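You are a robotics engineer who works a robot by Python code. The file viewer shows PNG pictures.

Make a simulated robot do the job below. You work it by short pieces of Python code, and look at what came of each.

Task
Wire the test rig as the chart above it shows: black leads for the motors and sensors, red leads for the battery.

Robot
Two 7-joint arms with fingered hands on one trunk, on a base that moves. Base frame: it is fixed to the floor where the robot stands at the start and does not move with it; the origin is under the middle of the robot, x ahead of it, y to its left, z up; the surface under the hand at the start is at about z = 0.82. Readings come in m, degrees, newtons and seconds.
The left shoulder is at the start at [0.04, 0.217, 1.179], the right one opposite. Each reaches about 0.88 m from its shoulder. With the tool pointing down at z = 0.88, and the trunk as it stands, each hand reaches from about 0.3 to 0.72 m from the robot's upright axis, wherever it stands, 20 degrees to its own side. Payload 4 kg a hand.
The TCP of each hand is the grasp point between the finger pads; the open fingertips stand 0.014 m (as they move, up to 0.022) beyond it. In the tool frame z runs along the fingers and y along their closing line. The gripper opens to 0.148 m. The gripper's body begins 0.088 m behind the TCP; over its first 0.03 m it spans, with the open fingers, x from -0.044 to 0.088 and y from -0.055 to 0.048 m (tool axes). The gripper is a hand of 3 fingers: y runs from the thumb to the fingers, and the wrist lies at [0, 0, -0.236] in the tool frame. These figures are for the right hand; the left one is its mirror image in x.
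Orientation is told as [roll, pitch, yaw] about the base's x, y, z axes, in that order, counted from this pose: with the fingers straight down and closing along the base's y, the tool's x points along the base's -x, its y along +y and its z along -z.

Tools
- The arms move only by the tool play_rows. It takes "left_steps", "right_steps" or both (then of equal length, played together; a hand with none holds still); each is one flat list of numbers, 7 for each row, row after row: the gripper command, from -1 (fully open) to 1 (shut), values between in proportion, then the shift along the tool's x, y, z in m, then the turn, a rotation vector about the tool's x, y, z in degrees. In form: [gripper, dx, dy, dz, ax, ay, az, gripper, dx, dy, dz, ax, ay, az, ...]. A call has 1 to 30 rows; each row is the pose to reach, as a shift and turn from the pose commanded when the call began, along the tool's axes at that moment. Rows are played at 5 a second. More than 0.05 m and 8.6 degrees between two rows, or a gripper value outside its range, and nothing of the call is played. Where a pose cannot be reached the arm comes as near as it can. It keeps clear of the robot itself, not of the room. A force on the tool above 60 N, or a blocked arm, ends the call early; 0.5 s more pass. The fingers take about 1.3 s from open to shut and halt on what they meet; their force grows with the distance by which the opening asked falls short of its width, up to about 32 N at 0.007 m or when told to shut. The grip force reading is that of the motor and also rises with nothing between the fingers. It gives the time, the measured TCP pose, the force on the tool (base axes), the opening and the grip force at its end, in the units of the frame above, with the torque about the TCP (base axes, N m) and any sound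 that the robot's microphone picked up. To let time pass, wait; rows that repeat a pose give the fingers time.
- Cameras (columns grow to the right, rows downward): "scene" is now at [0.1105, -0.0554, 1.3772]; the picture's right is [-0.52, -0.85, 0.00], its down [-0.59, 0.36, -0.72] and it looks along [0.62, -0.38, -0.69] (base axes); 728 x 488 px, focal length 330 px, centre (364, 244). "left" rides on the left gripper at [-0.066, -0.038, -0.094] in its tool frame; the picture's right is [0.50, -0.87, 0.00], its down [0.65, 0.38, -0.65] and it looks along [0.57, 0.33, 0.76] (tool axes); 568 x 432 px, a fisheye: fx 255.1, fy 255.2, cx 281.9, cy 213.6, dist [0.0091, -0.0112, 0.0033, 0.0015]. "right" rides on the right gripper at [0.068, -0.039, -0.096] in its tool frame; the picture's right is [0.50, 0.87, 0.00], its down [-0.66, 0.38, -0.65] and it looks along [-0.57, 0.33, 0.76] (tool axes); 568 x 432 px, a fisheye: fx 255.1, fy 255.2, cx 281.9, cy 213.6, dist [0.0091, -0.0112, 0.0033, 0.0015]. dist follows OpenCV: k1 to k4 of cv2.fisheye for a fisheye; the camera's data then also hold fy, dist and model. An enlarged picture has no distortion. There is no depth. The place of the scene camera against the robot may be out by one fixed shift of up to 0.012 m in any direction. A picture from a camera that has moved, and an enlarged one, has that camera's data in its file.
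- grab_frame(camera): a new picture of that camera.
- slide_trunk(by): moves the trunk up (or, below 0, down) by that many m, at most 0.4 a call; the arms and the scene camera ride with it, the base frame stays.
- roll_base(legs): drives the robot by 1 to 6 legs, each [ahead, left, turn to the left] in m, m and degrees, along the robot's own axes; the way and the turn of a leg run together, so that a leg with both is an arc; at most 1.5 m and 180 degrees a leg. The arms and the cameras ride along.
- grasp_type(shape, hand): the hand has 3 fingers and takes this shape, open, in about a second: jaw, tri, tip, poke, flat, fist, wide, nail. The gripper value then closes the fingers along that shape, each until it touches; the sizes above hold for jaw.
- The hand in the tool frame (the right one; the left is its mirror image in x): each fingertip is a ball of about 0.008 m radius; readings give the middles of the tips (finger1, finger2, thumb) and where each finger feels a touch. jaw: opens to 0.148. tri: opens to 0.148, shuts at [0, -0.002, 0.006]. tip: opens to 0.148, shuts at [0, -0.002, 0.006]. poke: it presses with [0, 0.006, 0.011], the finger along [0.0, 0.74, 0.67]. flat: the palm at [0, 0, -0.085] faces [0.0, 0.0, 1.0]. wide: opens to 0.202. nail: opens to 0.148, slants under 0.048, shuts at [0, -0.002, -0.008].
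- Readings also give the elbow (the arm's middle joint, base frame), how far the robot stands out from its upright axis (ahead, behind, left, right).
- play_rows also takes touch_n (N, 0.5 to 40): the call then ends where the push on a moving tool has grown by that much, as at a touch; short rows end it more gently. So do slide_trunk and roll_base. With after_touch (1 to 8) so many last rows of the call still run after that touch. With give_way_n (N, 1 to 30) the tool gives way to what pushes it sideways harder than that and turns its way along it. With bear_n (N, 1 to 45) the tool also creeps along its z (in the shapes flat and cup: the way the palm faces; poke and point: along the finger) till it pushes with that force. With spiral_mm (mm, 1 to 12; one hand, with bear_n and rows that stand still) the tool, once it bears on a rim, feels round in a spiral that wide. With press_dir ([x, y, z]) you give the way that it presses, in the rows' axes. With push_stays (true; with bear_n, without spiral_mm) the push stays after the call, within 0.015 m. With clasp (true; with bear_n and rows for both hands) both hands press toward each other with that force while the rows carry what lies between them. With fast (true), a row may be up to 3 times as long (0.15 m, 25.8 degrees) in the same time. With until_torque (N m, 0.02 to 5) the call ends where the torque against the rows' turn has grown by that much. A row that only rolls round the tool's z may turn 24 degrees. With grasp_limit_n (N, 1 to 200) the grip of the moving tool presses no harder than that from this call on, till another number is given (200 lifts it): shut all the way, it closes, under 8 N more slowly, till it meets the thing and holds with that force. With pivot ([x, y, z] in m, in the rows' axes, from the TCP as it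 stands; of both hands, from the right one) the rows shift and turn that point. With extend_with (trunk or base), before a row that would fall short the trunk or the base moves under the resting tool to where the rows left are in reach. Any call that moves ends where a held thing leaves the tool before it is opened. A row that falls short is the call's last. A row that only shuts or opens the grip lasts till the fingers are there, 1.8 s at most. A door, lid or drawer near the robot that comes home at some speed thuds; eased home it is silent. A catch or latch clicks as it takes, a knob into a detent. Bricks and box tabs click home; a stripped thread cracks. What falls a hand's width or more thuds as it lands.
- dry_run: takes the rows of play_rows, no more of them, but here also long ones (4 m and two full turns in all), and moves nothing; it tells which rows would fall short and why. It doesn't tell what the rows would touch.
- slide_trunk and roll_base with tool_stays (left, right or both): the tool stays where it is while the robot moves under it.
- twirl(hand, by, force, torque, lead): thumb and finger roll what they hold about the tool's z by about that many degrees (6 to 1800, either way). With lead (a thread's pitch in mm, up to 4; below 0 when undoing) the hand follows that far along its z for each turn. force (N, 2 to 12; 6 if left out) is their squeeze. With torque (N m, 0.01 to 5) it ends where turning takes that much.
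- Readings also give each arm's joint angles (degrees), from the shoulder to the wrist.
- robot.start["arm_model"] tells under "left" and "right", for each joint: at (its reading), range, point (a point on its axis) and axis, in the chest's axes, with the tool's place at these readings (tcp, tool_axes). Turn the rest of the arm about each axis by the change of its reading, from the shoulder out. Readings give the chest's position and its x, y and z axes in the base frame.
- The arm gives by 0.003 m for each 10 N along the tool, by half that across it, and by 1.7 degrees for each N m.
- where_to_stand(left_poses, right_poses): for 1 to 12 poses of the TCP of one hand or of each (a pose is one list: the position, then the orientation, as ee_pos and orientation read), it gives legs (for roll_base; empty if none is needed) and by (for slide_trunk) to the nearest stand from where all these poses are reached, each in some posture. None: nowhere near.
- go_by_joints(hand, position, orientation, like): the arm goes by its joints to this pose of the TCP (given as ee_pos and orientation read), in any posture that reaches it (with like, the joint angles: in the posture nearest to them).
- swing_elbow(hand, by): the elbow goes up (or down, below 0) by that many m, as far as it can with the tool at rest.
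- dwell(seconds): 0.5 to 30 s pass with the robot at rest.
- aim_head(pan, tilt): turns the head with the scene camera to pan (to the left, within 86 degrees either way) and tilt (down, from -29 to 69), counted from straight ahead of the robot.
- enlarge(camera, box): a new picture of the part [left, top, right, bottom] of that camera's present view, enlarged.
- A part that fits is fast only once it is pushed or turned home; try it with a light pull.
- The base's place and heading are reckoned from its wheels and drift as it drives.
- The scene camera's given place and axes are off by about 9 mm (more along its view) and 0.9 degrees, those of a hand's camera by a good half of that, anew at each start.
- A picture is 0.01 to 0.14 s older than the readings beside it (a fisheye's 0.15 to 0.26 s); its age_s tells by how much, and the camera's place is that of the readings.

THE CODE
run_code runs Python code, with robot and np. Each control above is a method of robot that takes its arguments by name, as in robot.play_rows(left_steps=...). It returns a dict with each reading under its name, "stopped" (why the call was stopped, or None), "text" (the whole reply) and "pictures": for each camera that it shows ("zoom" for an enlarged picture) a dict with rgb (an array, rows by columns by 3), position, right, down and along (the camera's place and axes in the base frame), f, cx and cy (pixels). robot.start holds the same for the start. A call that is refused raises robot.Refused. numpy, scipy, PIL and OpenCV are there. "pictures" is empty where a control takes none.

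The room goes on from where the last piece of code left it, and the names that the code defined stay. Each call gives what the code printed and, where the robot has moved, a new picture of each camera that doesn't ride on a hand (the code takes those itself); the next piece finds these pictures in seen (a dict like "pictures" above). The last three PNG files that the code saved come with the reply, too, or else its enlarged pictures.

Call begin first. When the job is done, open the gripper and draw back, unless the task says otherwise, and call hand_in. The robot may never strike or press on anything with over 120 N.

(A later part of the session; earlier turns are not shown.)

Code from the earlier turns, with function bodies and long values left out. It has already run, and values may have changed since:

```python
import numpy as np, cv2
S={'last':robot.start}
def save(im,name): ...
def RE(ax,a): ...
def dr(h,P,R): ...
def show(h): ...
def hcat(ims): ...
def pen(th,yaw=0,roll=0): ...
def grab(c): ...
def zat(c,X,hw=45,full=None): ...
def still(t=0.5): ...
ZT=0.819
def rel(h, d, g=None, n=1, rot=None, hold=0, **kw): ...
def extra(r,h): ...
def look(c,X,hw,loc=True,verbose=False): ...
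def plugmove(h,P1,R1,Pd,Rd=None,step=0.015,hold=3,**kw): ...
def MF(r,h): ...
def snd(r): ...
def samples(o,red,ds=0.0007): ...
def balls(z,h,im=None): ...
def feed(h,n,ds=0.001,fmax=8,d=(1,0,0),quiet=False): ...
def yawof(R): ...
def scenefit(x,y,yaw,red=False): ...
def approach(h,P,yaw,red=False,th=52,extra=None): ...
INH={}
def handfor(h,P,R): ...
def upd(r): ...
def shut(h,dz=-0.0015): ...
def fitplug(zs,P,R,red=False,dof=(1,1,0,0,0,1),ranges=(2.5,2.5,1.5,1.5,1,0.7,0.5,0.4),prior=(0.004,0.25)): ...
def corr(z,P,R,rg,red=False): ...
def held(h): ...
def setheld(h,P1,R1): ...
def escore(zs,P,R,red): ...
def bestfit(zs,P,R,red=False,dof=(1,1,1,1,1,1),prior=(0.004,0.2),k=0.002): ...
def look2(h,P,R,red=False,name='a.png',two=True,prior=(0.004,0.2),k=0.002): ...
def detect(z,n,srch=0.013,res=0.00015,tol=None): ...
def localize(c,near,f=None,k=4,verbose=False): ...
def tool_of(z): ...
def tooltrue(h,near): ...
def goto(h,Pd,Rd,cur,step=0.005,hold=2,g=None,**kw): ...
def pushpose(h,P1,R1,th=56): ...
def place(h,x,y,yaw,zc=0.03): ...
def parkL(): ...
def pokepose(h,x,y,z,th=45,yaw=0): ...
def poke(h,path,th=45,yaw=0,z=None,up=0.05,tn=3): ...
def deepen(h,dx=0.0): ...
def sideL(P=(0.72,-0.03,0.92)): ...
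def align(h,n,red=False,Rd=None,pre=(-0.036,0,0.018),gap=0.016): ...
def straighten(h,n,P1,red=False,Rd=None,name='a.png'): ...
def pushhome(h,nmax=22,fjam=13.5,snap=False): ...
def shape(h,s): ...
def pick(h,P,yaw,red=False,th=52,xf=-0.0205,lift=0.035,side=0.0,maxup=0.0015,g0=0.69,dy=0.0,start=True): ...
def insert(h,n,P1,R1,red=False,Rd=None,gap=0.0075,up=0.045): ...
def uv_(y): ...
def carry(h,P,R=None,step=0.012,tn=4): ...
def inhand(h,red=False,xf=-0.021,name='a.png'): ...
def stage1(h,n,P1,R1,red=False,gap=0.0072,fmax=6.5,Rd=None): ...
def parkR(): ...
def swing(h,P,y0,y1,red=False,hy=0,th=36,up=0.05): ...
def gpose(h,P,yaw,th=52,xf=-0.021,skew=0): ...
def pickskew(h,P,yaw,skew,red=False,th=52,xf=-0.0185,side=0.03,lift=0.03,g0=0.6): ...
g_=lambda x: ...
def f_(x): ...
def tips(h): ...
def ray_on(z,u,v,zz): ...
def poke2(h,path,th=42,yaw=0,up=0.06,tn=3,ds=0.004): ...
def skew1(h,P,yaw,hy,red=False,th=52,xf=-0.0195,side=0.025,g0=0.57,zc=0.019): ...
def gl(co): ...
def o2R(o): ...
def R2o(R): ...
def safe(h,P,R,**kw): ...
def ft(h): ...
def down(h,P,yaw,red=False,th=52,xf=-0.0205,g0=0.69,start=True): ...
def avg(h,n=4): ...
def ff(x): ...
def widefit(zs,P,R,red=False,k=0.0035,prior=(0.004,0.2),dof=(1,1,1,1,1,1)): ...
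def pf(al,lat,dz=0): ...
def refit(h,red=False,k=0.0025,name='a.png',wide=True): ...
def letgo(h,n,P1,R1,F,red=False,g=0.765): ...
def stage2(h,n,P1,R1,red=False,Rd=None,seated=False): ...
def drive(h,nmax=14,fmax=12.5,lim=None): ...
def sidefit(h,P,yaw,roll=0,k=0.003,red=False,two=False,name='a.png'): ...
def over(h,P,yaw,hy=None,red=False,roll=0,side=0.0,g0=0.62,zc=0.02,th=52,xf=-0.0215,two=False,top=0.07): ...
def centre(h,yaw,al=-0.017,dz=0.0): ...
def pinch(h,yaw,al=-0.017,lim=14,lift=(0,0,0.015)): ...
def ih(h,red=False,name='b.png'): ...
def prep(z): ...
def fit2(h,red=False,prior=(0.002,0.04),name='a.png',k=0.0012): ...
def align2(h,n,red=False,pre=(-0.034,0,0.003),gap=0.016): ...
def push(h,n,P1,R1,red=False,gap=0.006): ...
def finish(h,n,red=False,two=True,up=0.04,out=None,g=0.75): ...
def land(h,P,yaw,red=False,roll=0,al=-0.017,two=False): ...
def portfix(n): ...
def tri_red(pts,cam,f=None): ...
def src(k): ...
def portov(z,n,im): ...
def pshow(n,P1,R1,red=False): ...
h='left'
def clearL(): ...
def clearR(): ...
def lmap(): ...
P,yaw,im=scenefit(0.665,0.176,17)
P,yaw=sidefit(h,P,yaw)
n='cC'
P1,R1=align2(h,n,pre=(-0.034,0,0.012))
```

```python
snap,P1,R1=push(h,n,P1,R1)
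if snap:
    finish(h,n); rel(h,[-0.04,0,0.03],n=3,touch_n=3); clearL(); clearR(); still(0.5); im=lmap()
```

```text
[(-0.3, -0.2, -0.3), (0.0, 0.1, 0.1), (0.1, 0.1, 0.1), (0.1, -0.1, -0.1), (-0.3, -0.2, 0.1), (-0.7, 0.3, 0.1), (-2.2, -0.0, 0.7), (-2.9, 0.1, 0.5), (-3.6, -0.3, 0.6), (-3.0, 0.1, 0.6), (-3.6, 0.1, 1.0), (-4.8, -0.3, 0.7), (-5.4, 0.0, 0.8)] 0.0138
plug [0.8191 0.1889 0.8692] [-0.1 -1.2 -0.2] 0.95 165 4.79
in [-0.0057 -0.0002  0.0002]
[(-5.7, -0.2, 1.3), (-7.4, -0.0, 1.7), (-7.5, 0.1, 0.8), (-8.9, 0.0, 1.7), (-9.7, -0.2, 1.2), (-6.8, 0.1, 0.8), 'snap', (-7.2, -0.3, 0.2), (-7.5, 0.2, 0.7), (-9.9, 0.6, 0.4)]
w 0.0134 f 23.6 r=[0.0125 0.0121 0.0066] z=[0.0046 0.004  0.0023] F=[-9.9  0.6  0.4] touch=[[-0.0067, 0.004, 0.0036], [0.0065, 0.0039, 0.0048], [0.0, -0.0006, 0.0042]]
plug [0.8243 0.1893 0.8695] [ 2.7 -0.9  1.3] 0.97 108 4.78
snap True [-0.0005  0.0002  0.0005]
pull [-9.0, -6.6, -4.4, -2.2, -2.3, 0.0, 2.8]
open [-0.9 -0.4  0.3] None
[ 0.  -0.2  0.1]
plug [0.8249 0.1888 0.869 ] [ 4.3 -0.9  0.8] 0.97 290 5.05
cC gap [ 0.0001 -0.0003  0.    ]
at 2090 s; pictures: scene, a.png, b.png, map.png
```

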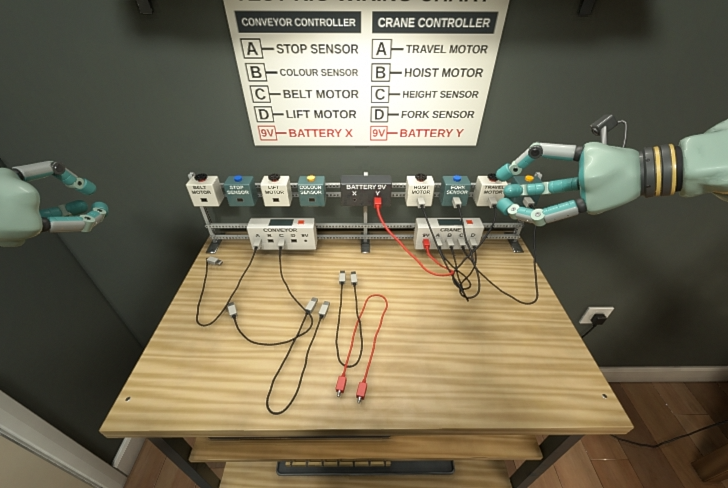

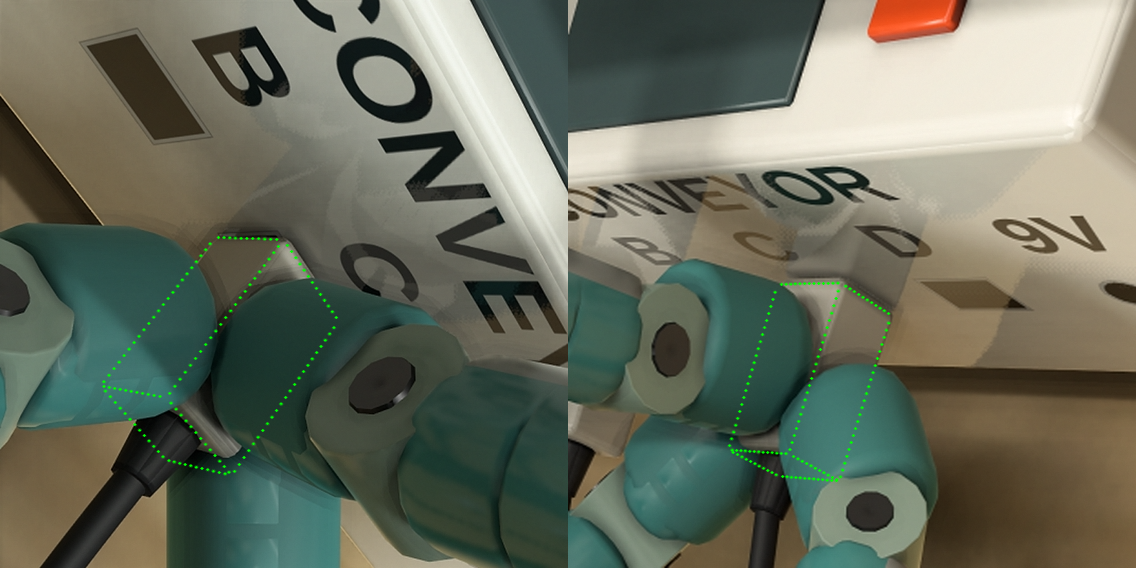

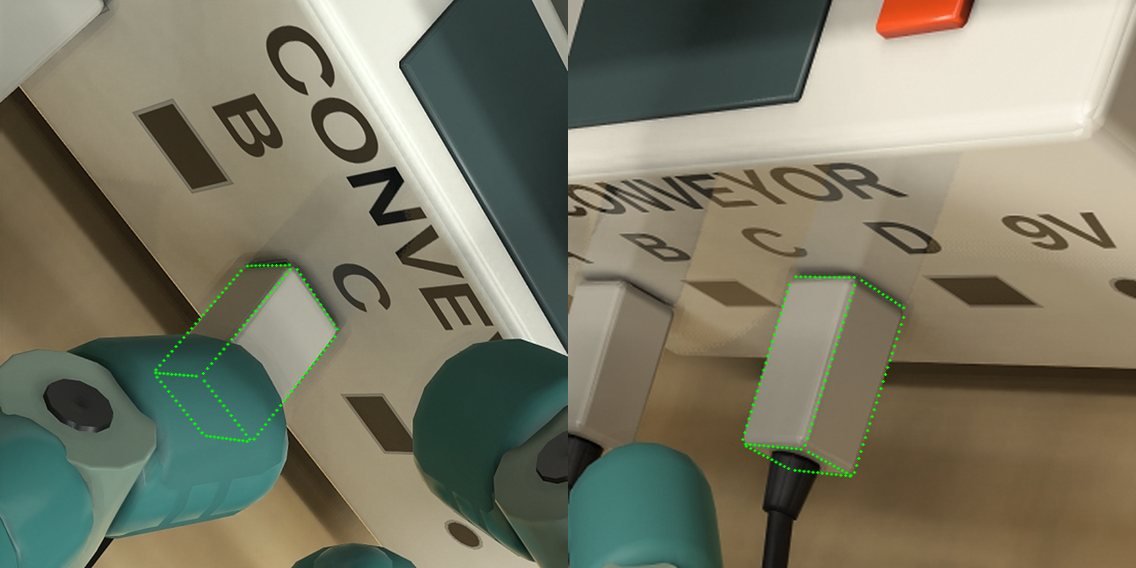

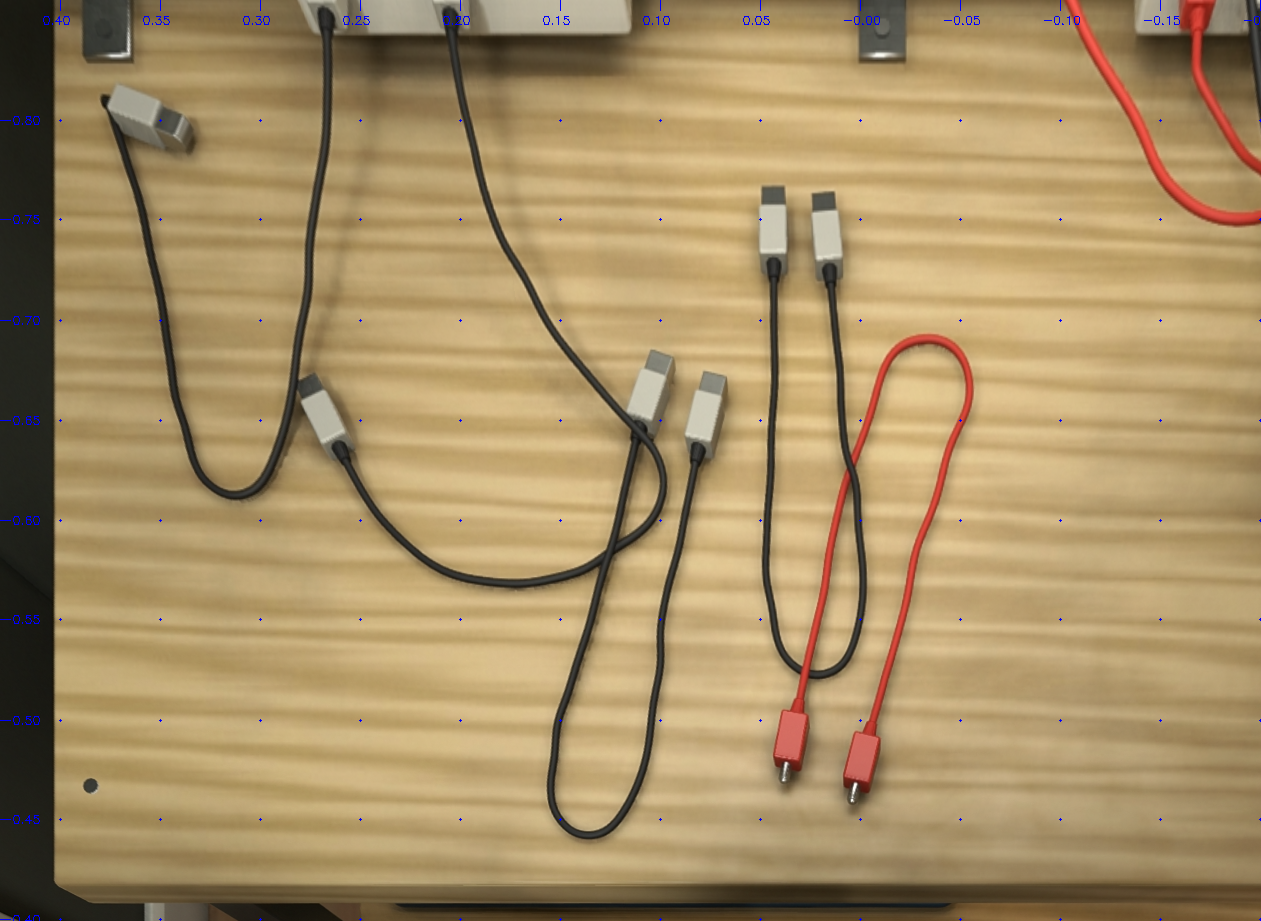

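```python
P,yaw,im=scenefit(0.662,0.272,28); save(im,'b.png')
safe(h,[0.62,0.28,0.97],pen(55,15),g=0.66); show(h)
for Pq,hy in (([0.645,0.263,0.84],25),([0.52,0.335,0.85],25),([0.52,0.335,0.85],35),([0.52,0.335,0.85],45),([0.54,0.32,0.84],35)):
    print(Pq,hy,dr(h,Pq,pen(52,hy))[:170].replace('\n',' | '))
```

```text
scene [0.6581 0.271  0.825 ] [ 0.   0.  25.9] 0.97 256
left T pos [0.6203 0.279  0.9702] ori [-5.510e+01 -1.000e-01  1.046e+02] F [ 0.6 -0.5  0.2] w 0.0253 gf 0.0 elbow [0.36 0.48 1.21] q [101.2, 51.7, -120.5, 132.9, 56.2, -101.0, -38.2]
[0.645, 0.263, 0.84] 25 every row is in reach | left fingertips at the last pose, as now bent (base frame): [[0.694, 0.033, 0.828], [0.697, -0.003, 0.828], [0.714, 0.017, 0.851]]
[0.52, 0.335, 0.85] 25 every row is in reach | left fingertips at the last pose, as now bent (base frame): [[0.603, 0.145, 0.838], [0.605, 0.109, 0.838], [0.623, 0.128, 0.862]]
[0.52, 0.335, 0.85] 35 every row is in reach | left fingertips at the last pose, as now bent (base frame): [[0.6, 0.144, 0.838], [0.609, 0.109, 0.838], [0.622, 0.131, 0.862]]
[0.52, 0.335, 0.85] 45 every row is in reach | left fingertips at the last pose, as now bent (base frame): [[0.597, 0.143, 0.838], [0.612, 0.11, 0.838], [0.621, 0.134, 0.862]]
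[0.54, 0.32, 0.84] 35 every row is in reach | left fingertips at the last pose, as now bent (base frame): [[0.613, 0.123, 0.828], [0.622, 0.088, 0.828], [0.636, 0.11, 0.852]]
at 2092 s; pictures: scene, b.png
```

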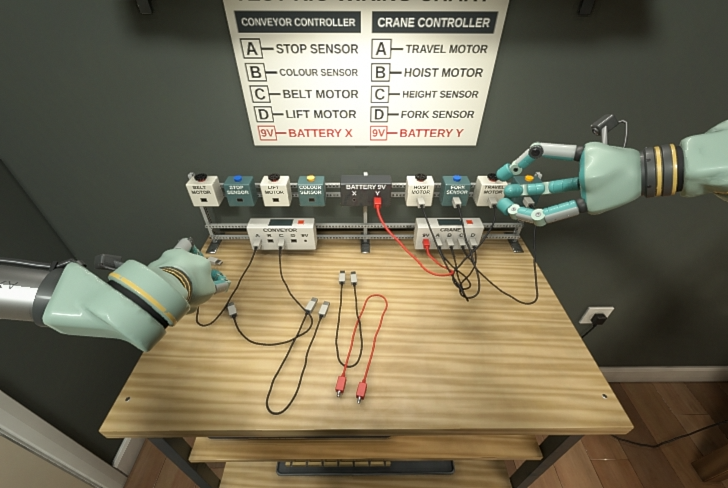

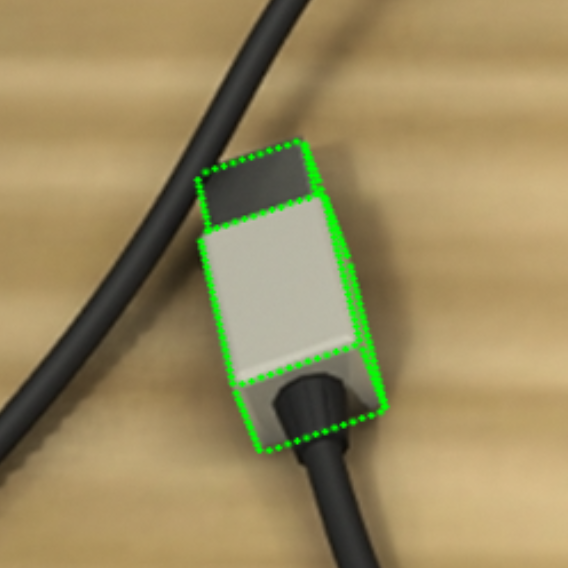

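```python
P,yaw=over(h,P,yaw,hy=yaw,g0=0.66)
P,yaw=land(h,P,yaw); show(h)
```

```text
fit [0.6591 0.271  0.825 ] [ 0.   0.  25.6] 0.95 155 4.41 [-0.2  0.3  0.1]
 tips [[-0.0197, 0.0186, 0.0189], [-0.0194, -0.0181, 0.0194]]
STOP stopped in row 8 (left hand): the force on the tool changed by as much as was asked; the commanded pose now lies on the row's line, as far along as the tool got
STOP stopped in row 3 (left hand): the force on the tool changed by as much as was asked; the commanded pose now lies on the row's line, as far along as the tool got
fit [0.6592 0.2707 0.825 ] [ 0.   0.  26.9] 0.97 211 4.68 [ 0.2 -0.2  1.1]
 tips [[-0.0176, 0.0184, 0.0019], [-0.0176, -0.0165, 0.0022]]
left T pos [0.6424 0.2625 0.8395] ori [-5.200e+01  1.000e-01  1.158e+02] F [-0.1 -0.6  1.9] w 0.0253 gf 0.1 elbow [0.42 0.42 1.14] q [84.9, 37.8, -122.3, 114.6, 54.0, -104.0, -22.1]
at 2102 s; pictures: scene, a.png
```

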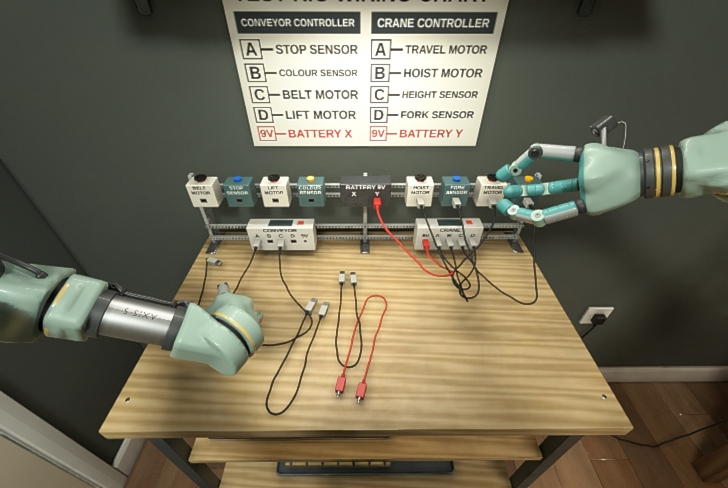

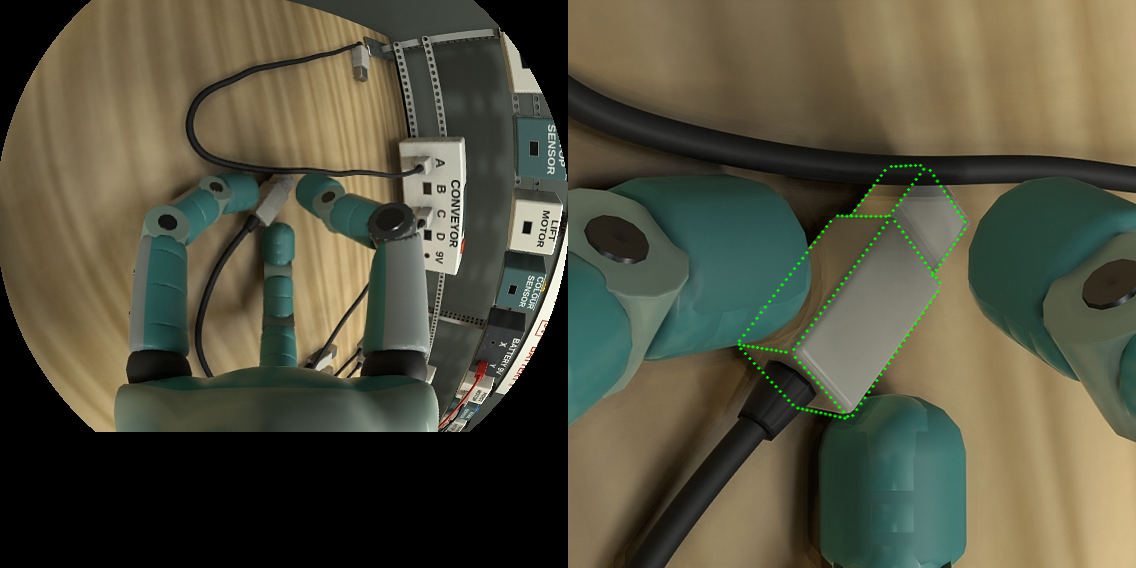

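```python
pinch(h,yaw,lift=(-0.016,-0.007,0.005)); ih(h)
carry(h,[0.585,0.255,0.86],pen(52,35),step=0.01,tn=3)
carry(h,[0.535,0.30,0.86],pen(52,45),step=0.01,tn=3)
carry(h,[0.525,0.335,0.855],pen(52,48),step=0.01,tn=3); still(0.5); print(ft(h))
im=lmap(); save(grab('left')['rgb'],'a.png')
```

```text
STOP stopped in row 4 (left hand): the force on the tool changed by as much as was asked; the commanded pose now lies on the row's line, as far along as the tool got
w 0.0208 f 0.0 r=[0.0186 0.018  0.0195] z=[0.0057 0.0058 0.0055] F=[ 0.2 -0.4  1. ] touch=[[-0.0178, 0.0159, 0.0106], [0.019, 0.0159, 0.0107], None]
STOP stopped in row 5 (left hand): the force on the tool changed by as much as was asked; the commanded pose now lies on the row's line, as far along as the tool got
w 0.0161 f 0.1 r=[0.0158 0.0165 0.0153] z=[0.0055 0.0056 0.0057] F=[-0.2  0.2  1. ] touch=[None, [0.0166, 0.0149, 0.0107], None]
w 0.0069 f 0.0 r=[0.0116 0.0119 0.012 ] z=[0.0053 0.0064 0.0063] F=[0.  0.1 0.1] touch=None
w 0.0002 f 13.8 r=[0.0075 0.0067 0.0056] z=[0.0058 0.0069 0.0064] F=[-0.1 -0.1  0. ] touch=None
w 0.0002 f 13.9 r=[0.0075 0.0067 0.0056] z=[0.0058 0.0069 0.0064] F=[ 0.1 -0.2 -0.1] touch=None
0.85 78 3.99 inhand [ 0.0257 -0.0004 -0.013 ] [-3.  -5.7  4.6]
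carry [0.585 0.255 0.86 ] [0.2 0.4 0.2] 0.0002
carry [0.535 0.3   0.86 ] [ 0.1 -0.2  0.6] 0.0002
carry [0.525 0.335 0.855] [ 0.3 -0.2  0.5] 0.0002
w 0.0002 f 14.0 r=[0.0075 0.0067 0.0056] z=[0.0058 0.0069 0.0064] F=[ 0.1 -0.1 -0.5] touch=None
at 2124 s; pictures: scene, b.png, map.png, a.png
```

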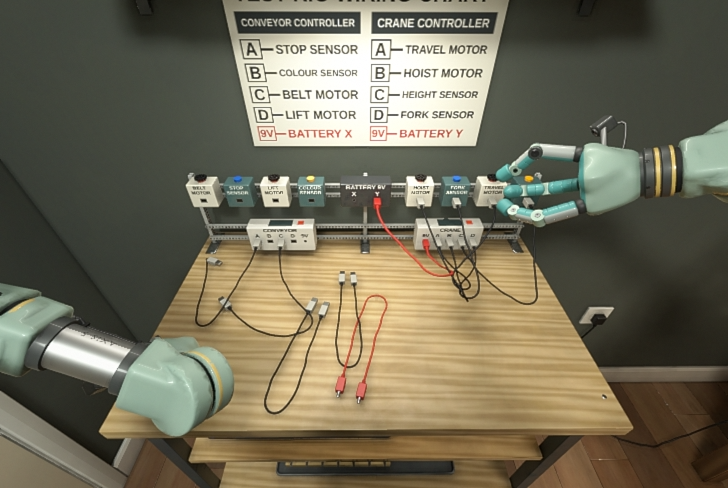

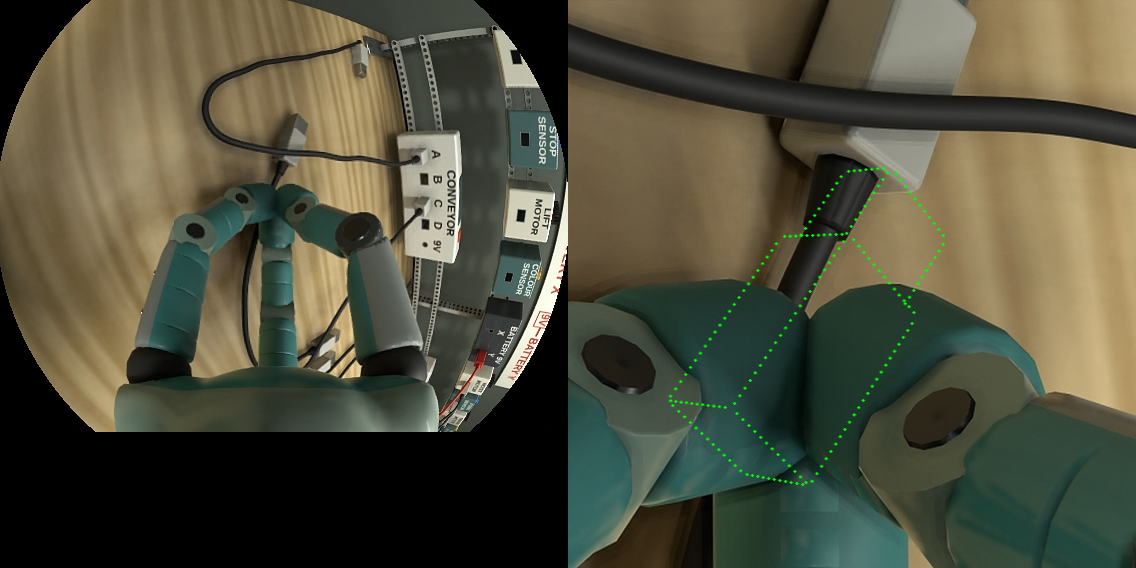

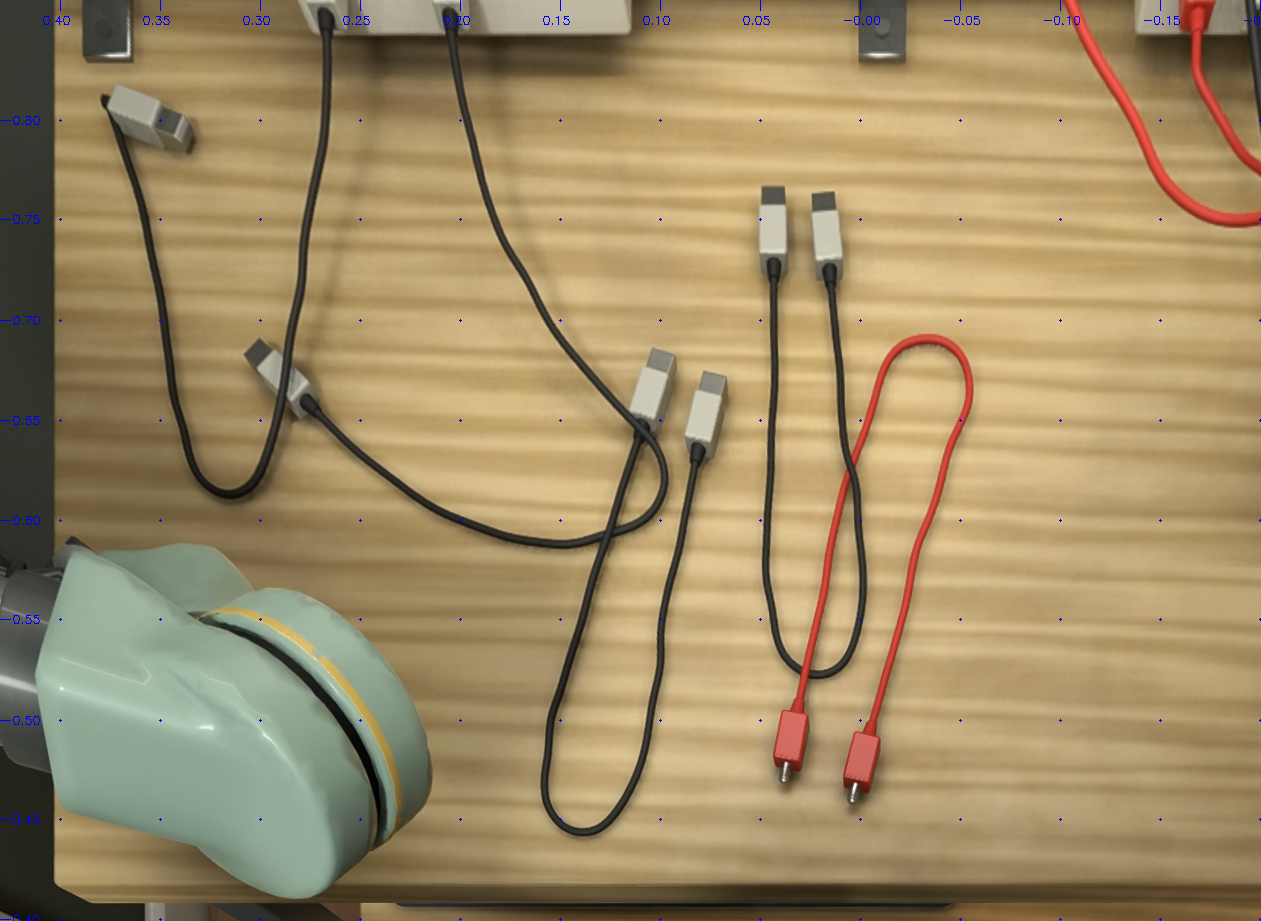

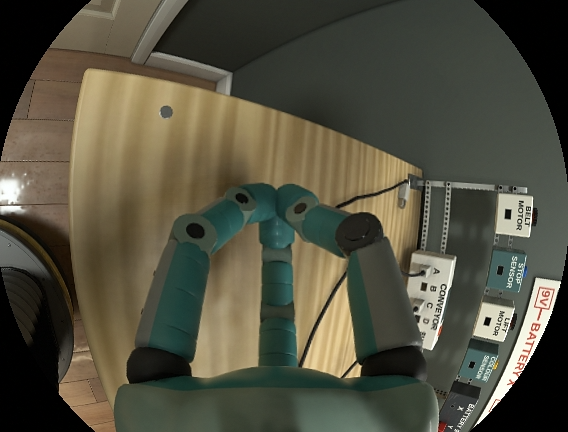

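```python
rel(h,[0,0,0.06],n=3)
shape(h,'poke'); print(S['last']['left_fingertips'])
for th in (40,30,25):
    R=pen(th,0); t=np.array(S['last']['left_fingertips'])@R.T; print(th,(t-t[2]).round(3).tolist())
for xy in ((0.635,0.205),(0.52,0.225)):
    Pp,Rp=pokepose(h,*xy,ZT+0.0075,25,0); print(dr(h,Pp,Rp)[:150])
```

```text
[[-0.0145, 0.0077, -0.0315], [0.0151, 0.0084, -0.0298], [-0.0002, 0.0025, 0.0069]]
40 [[-0.029, 0.014, 0.026], [-0.028, -0.015, 0.024], [0.0, 0.0, 0.0]]
30 [[-0.024, 0.014, 0.031], [-0.023, -0.015, 0.029], [0.0, 0.0, 0.0]]
25 [[-0.021, 0.014, 0.033], [-0.021, -0.015, 0.031], [0.0, 0.0, 0.0]]
every row is in reach
left fingertips at the last pose, as now bent (base frame): [[0.651, -0.014, 0.86], [0.64, -0.042, 0.859], [0.665, -0.035, 0.829
every row is in reach
left fingertips at the last pose, as now bent (base frame): [[0.55, 0.046, 0.86], [0.54, 0.017, 0.859], [0.565, 0.024, 0.829]]
at 2126 s; pictures: scene
```

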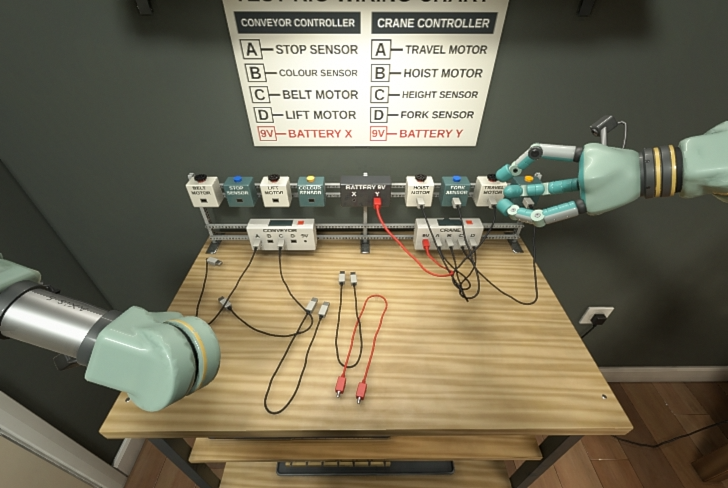

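```python
r=poke2(h,[(0.618,0.19),(0.56,0.195),(0.515,0.205)],th=28,yaw=0,tn=2.5)
still(0.5); im1=grab('left')['rgb']
rel(h,[0.008,0,0.002],n=2); rel(h,[0.0,0.0,0.06],n=5,touch_n=3)
clearL(); still(0.5); im=lmap(); save(im1,'a.png')
```

```text
STOP stopped in row 11 (left hand): the force on the tool changed by as much as was asked; the commanded pose now lies on the row's line, as far along as the tool got
down [ 0.0002 -0.0004 -0.0019] [-0.7 -0.5  2. ]
[-0.4 -0.3  1.4] 0.0009
at 2150 s; pictures: scene, map.png, a.png
```

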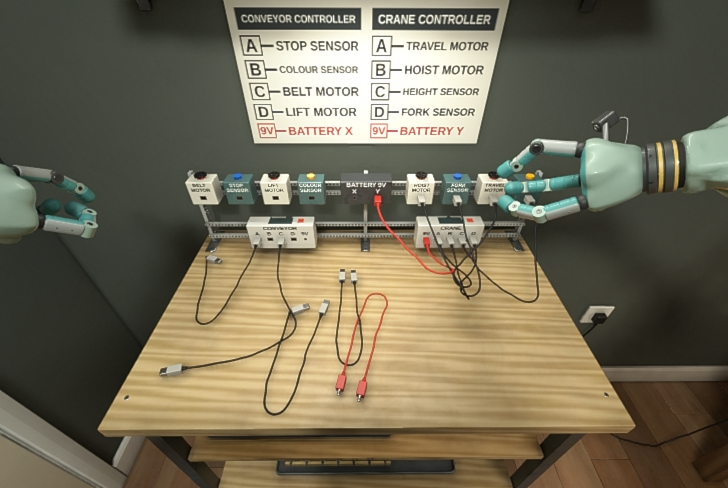

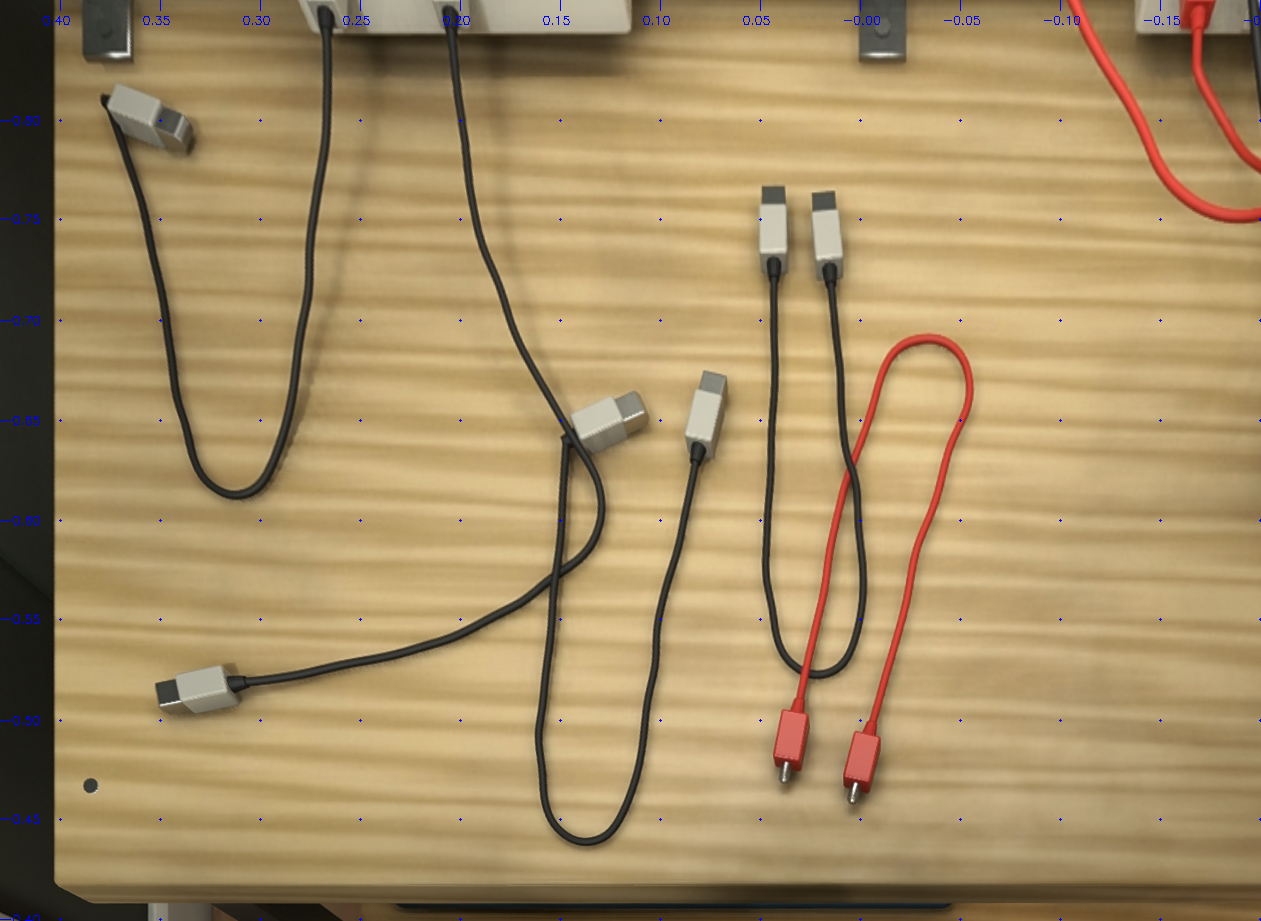

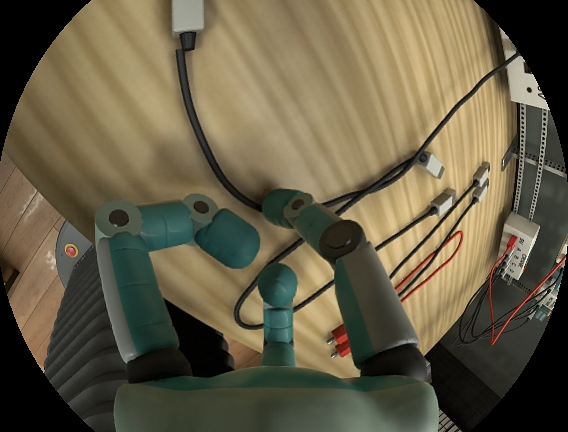

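```python
def pinch(h,yaw,al=-0.017,lim=14,lift=(0,0,0.015)):
    if S['tt'][:2,2].mean()>0.0045: raise RuntimeError('too high')
    centre(h,yaw,al,dz=0.0005)
    rel(h,[0,0,0],g=0.72,hold=4); rel(h,[0,0,-0.007],n=8,touch_n=1.5); still(); print(ft(h))
    rel(h,[0,0,0],g=0.79,hold=5,grasp_limit_n=lim); 
    if S['last'][h+'_finger_force']<0.5: rel(h,[0,0,-0.004],n=5,touch_n=1.2); still()
    print(ft(h))
    rel(h,[0,0,0],g=0.9,hold=5,grasp_limit_n=lim); print(ft(h))
    if S['last'][h+'_finger_force']<3: save(grab(h)['rgb'],'b.png'); raise RuntimeError('missed')
    rel(h,[0,0,0.004],n=2); rel(h,[0,0,0],g=1,hold=5,grasp_limit_n=lim); print(ft(h))
    rel(h,lift,n=4,hold=2); print(ft(h))
    if S['last'][h+'_width']<0.004: save(grab(h)['rgb'],'b.png'); raise RuntimeError('lost')
    INH[h]=(pen(56).T@np.array([0.0225,0.0,-0.0095]),pen(56).T@RE('y',-3))
shape(h,'jaw')
P,yaw,im=scenefit(0.652,0.120,-65); z=zat('scene',P,25); save(hcat([im,z['rgb']]),'b.png')
Pg,Rg=gpose(h,P,yaw); print(dr(h,Pg,Rg)[:150])
```

```text
scene [0.6514 0.1197 0.825 ] [  0.   0. -65.] 0.95 293
every row is in reach
left fingertips at the last pose, as now bent (base frame): [[0.666, -0.096, 0.826], [0.628, -0.099, 0.826], [0.648, -0.118, 0.8
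at 2155 s; pictures: scene, b.png
```

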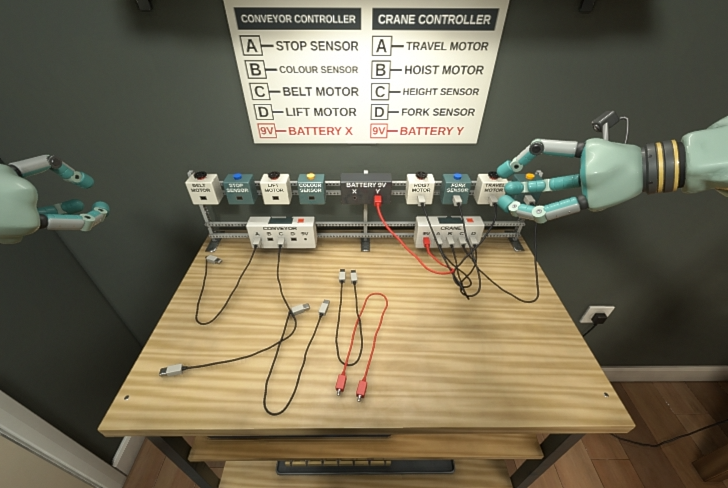

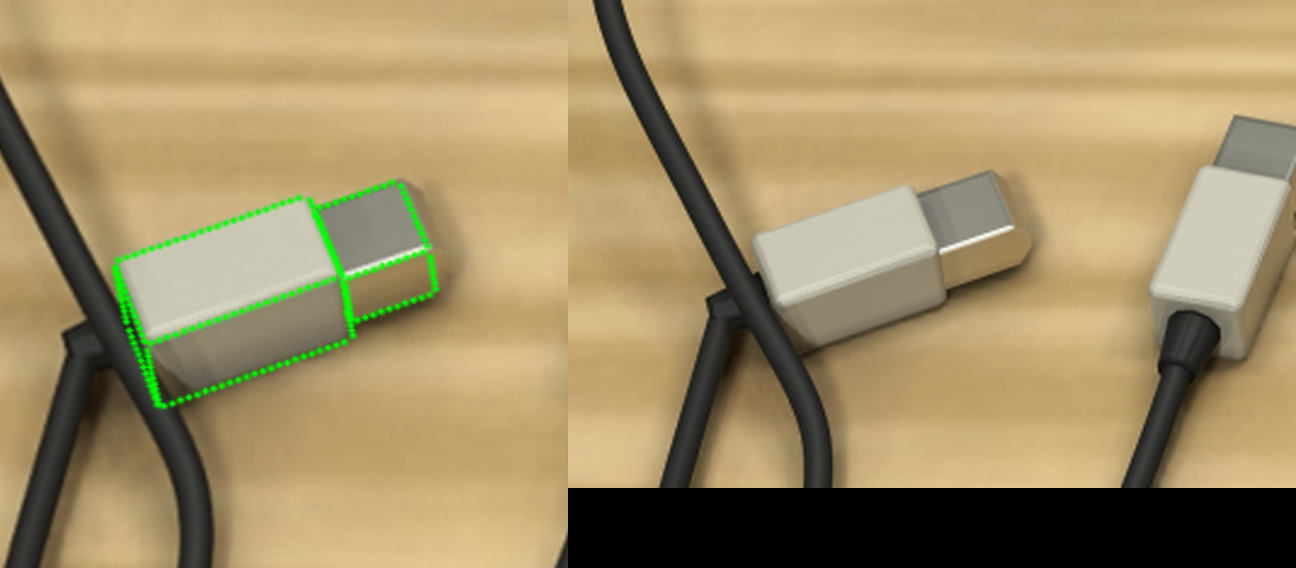

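```python
safe(h,[0.63,0.20,0.98],pen(55,-45),g=0.64)
P,yaw=over(h,P,yaw,hy=yaw+5,g0=0.64,xf=-0.018,zc=0.025)
P,yaw=land(h,P,yaw,al=-0.014); show(h)
```

```text
fit [0.6499 0.1197 0.825 ] [  0.    0.  -65.9] 0.9 147 5.32 [-0.5 -0.   0.1]
 tips [[-0.0201, 0.0208, 0.0261], [-0.0171, -0.0149, 0.025]]
STOP stopped in row 10 (left hand): the force on the tool changed by as much as was asked; the commanded pose now lies on the row's line, as far along as the tool got
fit [0.649  0.1163 0.825 ] [  0.    0.  -66.4] 0.9 156 3.88 [0.9 0.4 1.8]
 tips [[-0.02, 0.0221, 0.0022], [-0.0161, -0.0155, 0.0038]]
left T pos [0.644  0.1347 0.8429] ori [-51.9  -0.1  29.8] F [ 2.2 -0.1  1.7] w 0.0253 gf 0.1 elbow [0.39 0.45 1.16] q [91.4, 44.7, -129.5, 96.4, -0.4, 5.8, -100.7]
at 2169 s; pictures: scene, a.png
```

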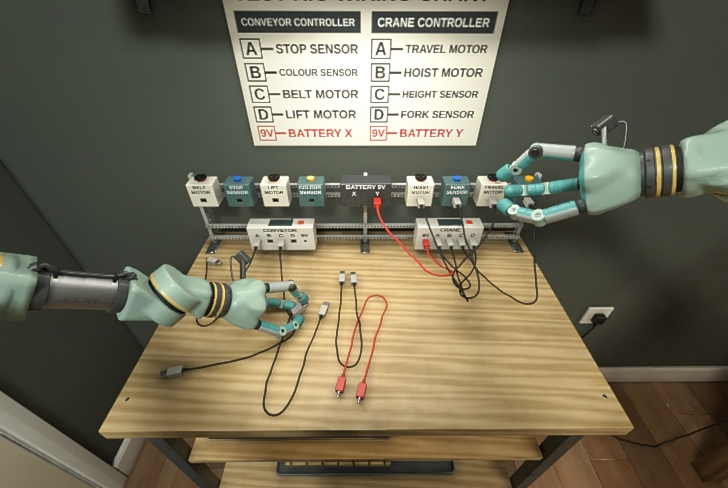

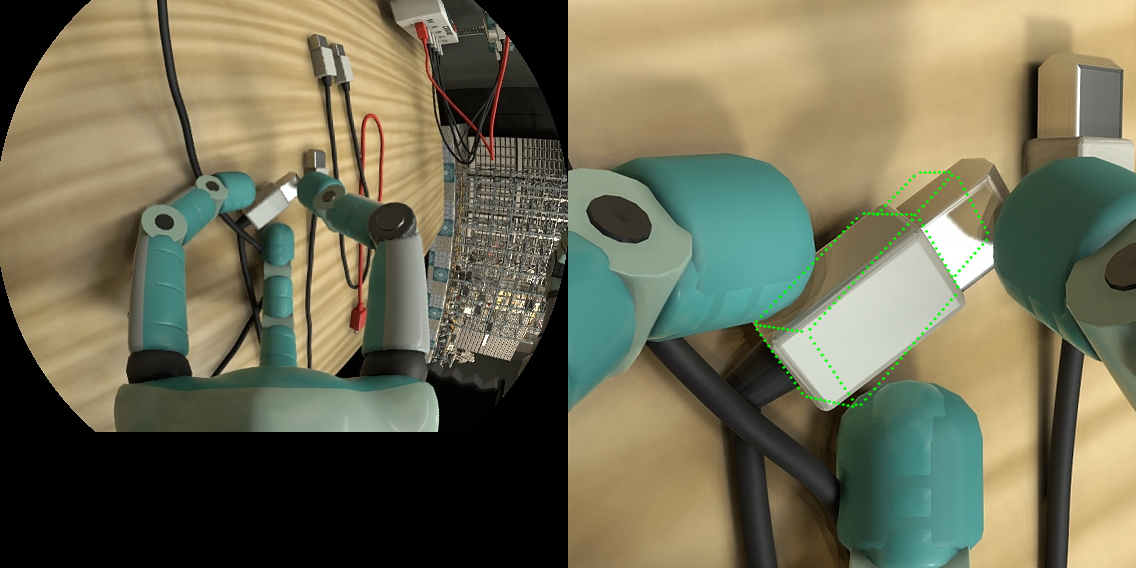

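```python
rel(h,[0,0,0.0025],hold=2); still(); print(ft(h))
P,yaw=sidefit(h,P+[-0.003,0,0],-76,k=0.002); z=zat('scene',P,25); save(z['rgb'],'b.png')
```

```text
w 0.0253 f 0.0 r=[0.0211 0.0212 0.0204] z=[0.0064 0.0061 0.0069] F=[0.4 0.1 0.7] touch=None
fit [0.6487 0.1141 0.825 ] [  0.    0.  -75.2] 0.94 156 4.33 [0.4 0.1 0.7]
 tips [[-0.0232, 0.0184, 0.0032], [-0.0129, -0.0168, 0.0046]]
at 2170 s; pictures: scene, a.png, b.png
```

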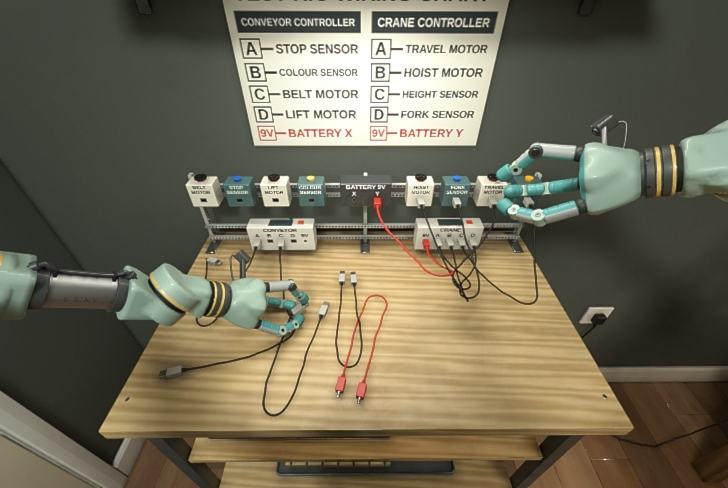

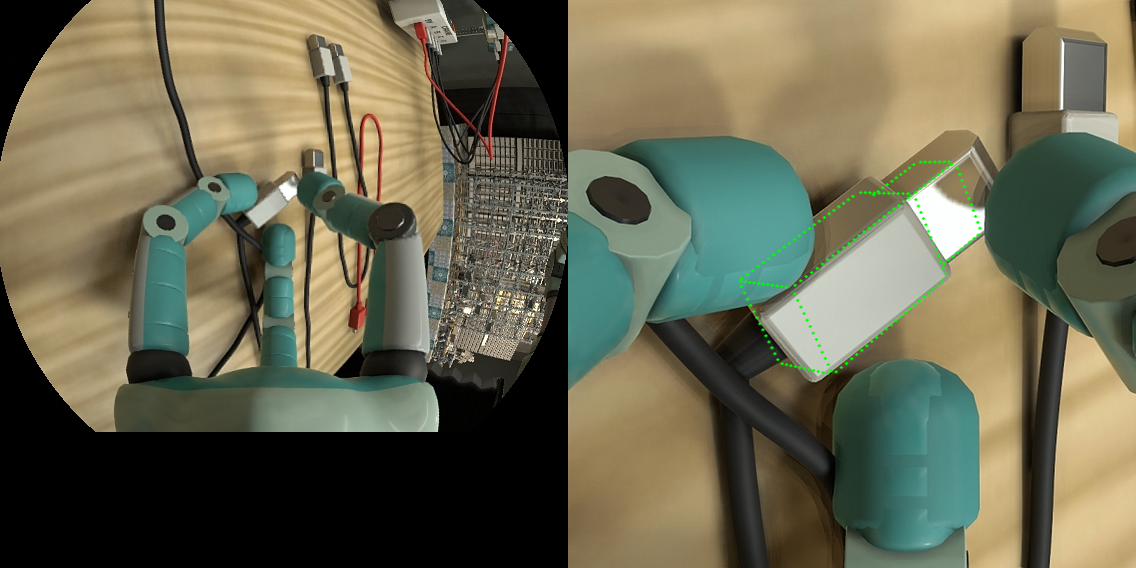

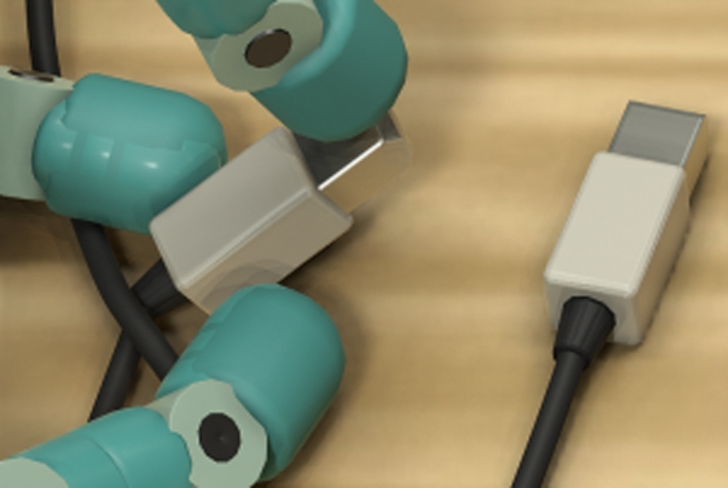

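```python
rel(h,[0,0,0.005],n=2,hold=1); still()
P,yaw=sidefit(h,np.array([0.650,0.118,0.825]),-63,k=0.003,name='b.png')
P,yaw=land(h,P,yaw,al=-0.011)
```

```text
fit [0.652  0.1143 0.825 ] [  0.    0.  -68.7] 0.92 151 4.34 [ 0.1  0.3 -0.3]
 tips [[-0.0229, 0.0183, 0.0101], [-0.0166, -0.0178, 0.0115]]
STOP stopped in row 3 (left hand): the force on the tool changed by as much as was asked; the commanded pose now lies on the row's line, as far along as the tool got
fit [0.6512 0.1108 0.825 ] [  0.    0.  -72.4] 0.83 167 4.12 [0.5 0.  1.4]
 tips [[-0.019, 0.021, 0.0007], [-0.0121, -0.0153, 0.0004]]
at 2175 s; pictures: scene, b.png, a.png
```

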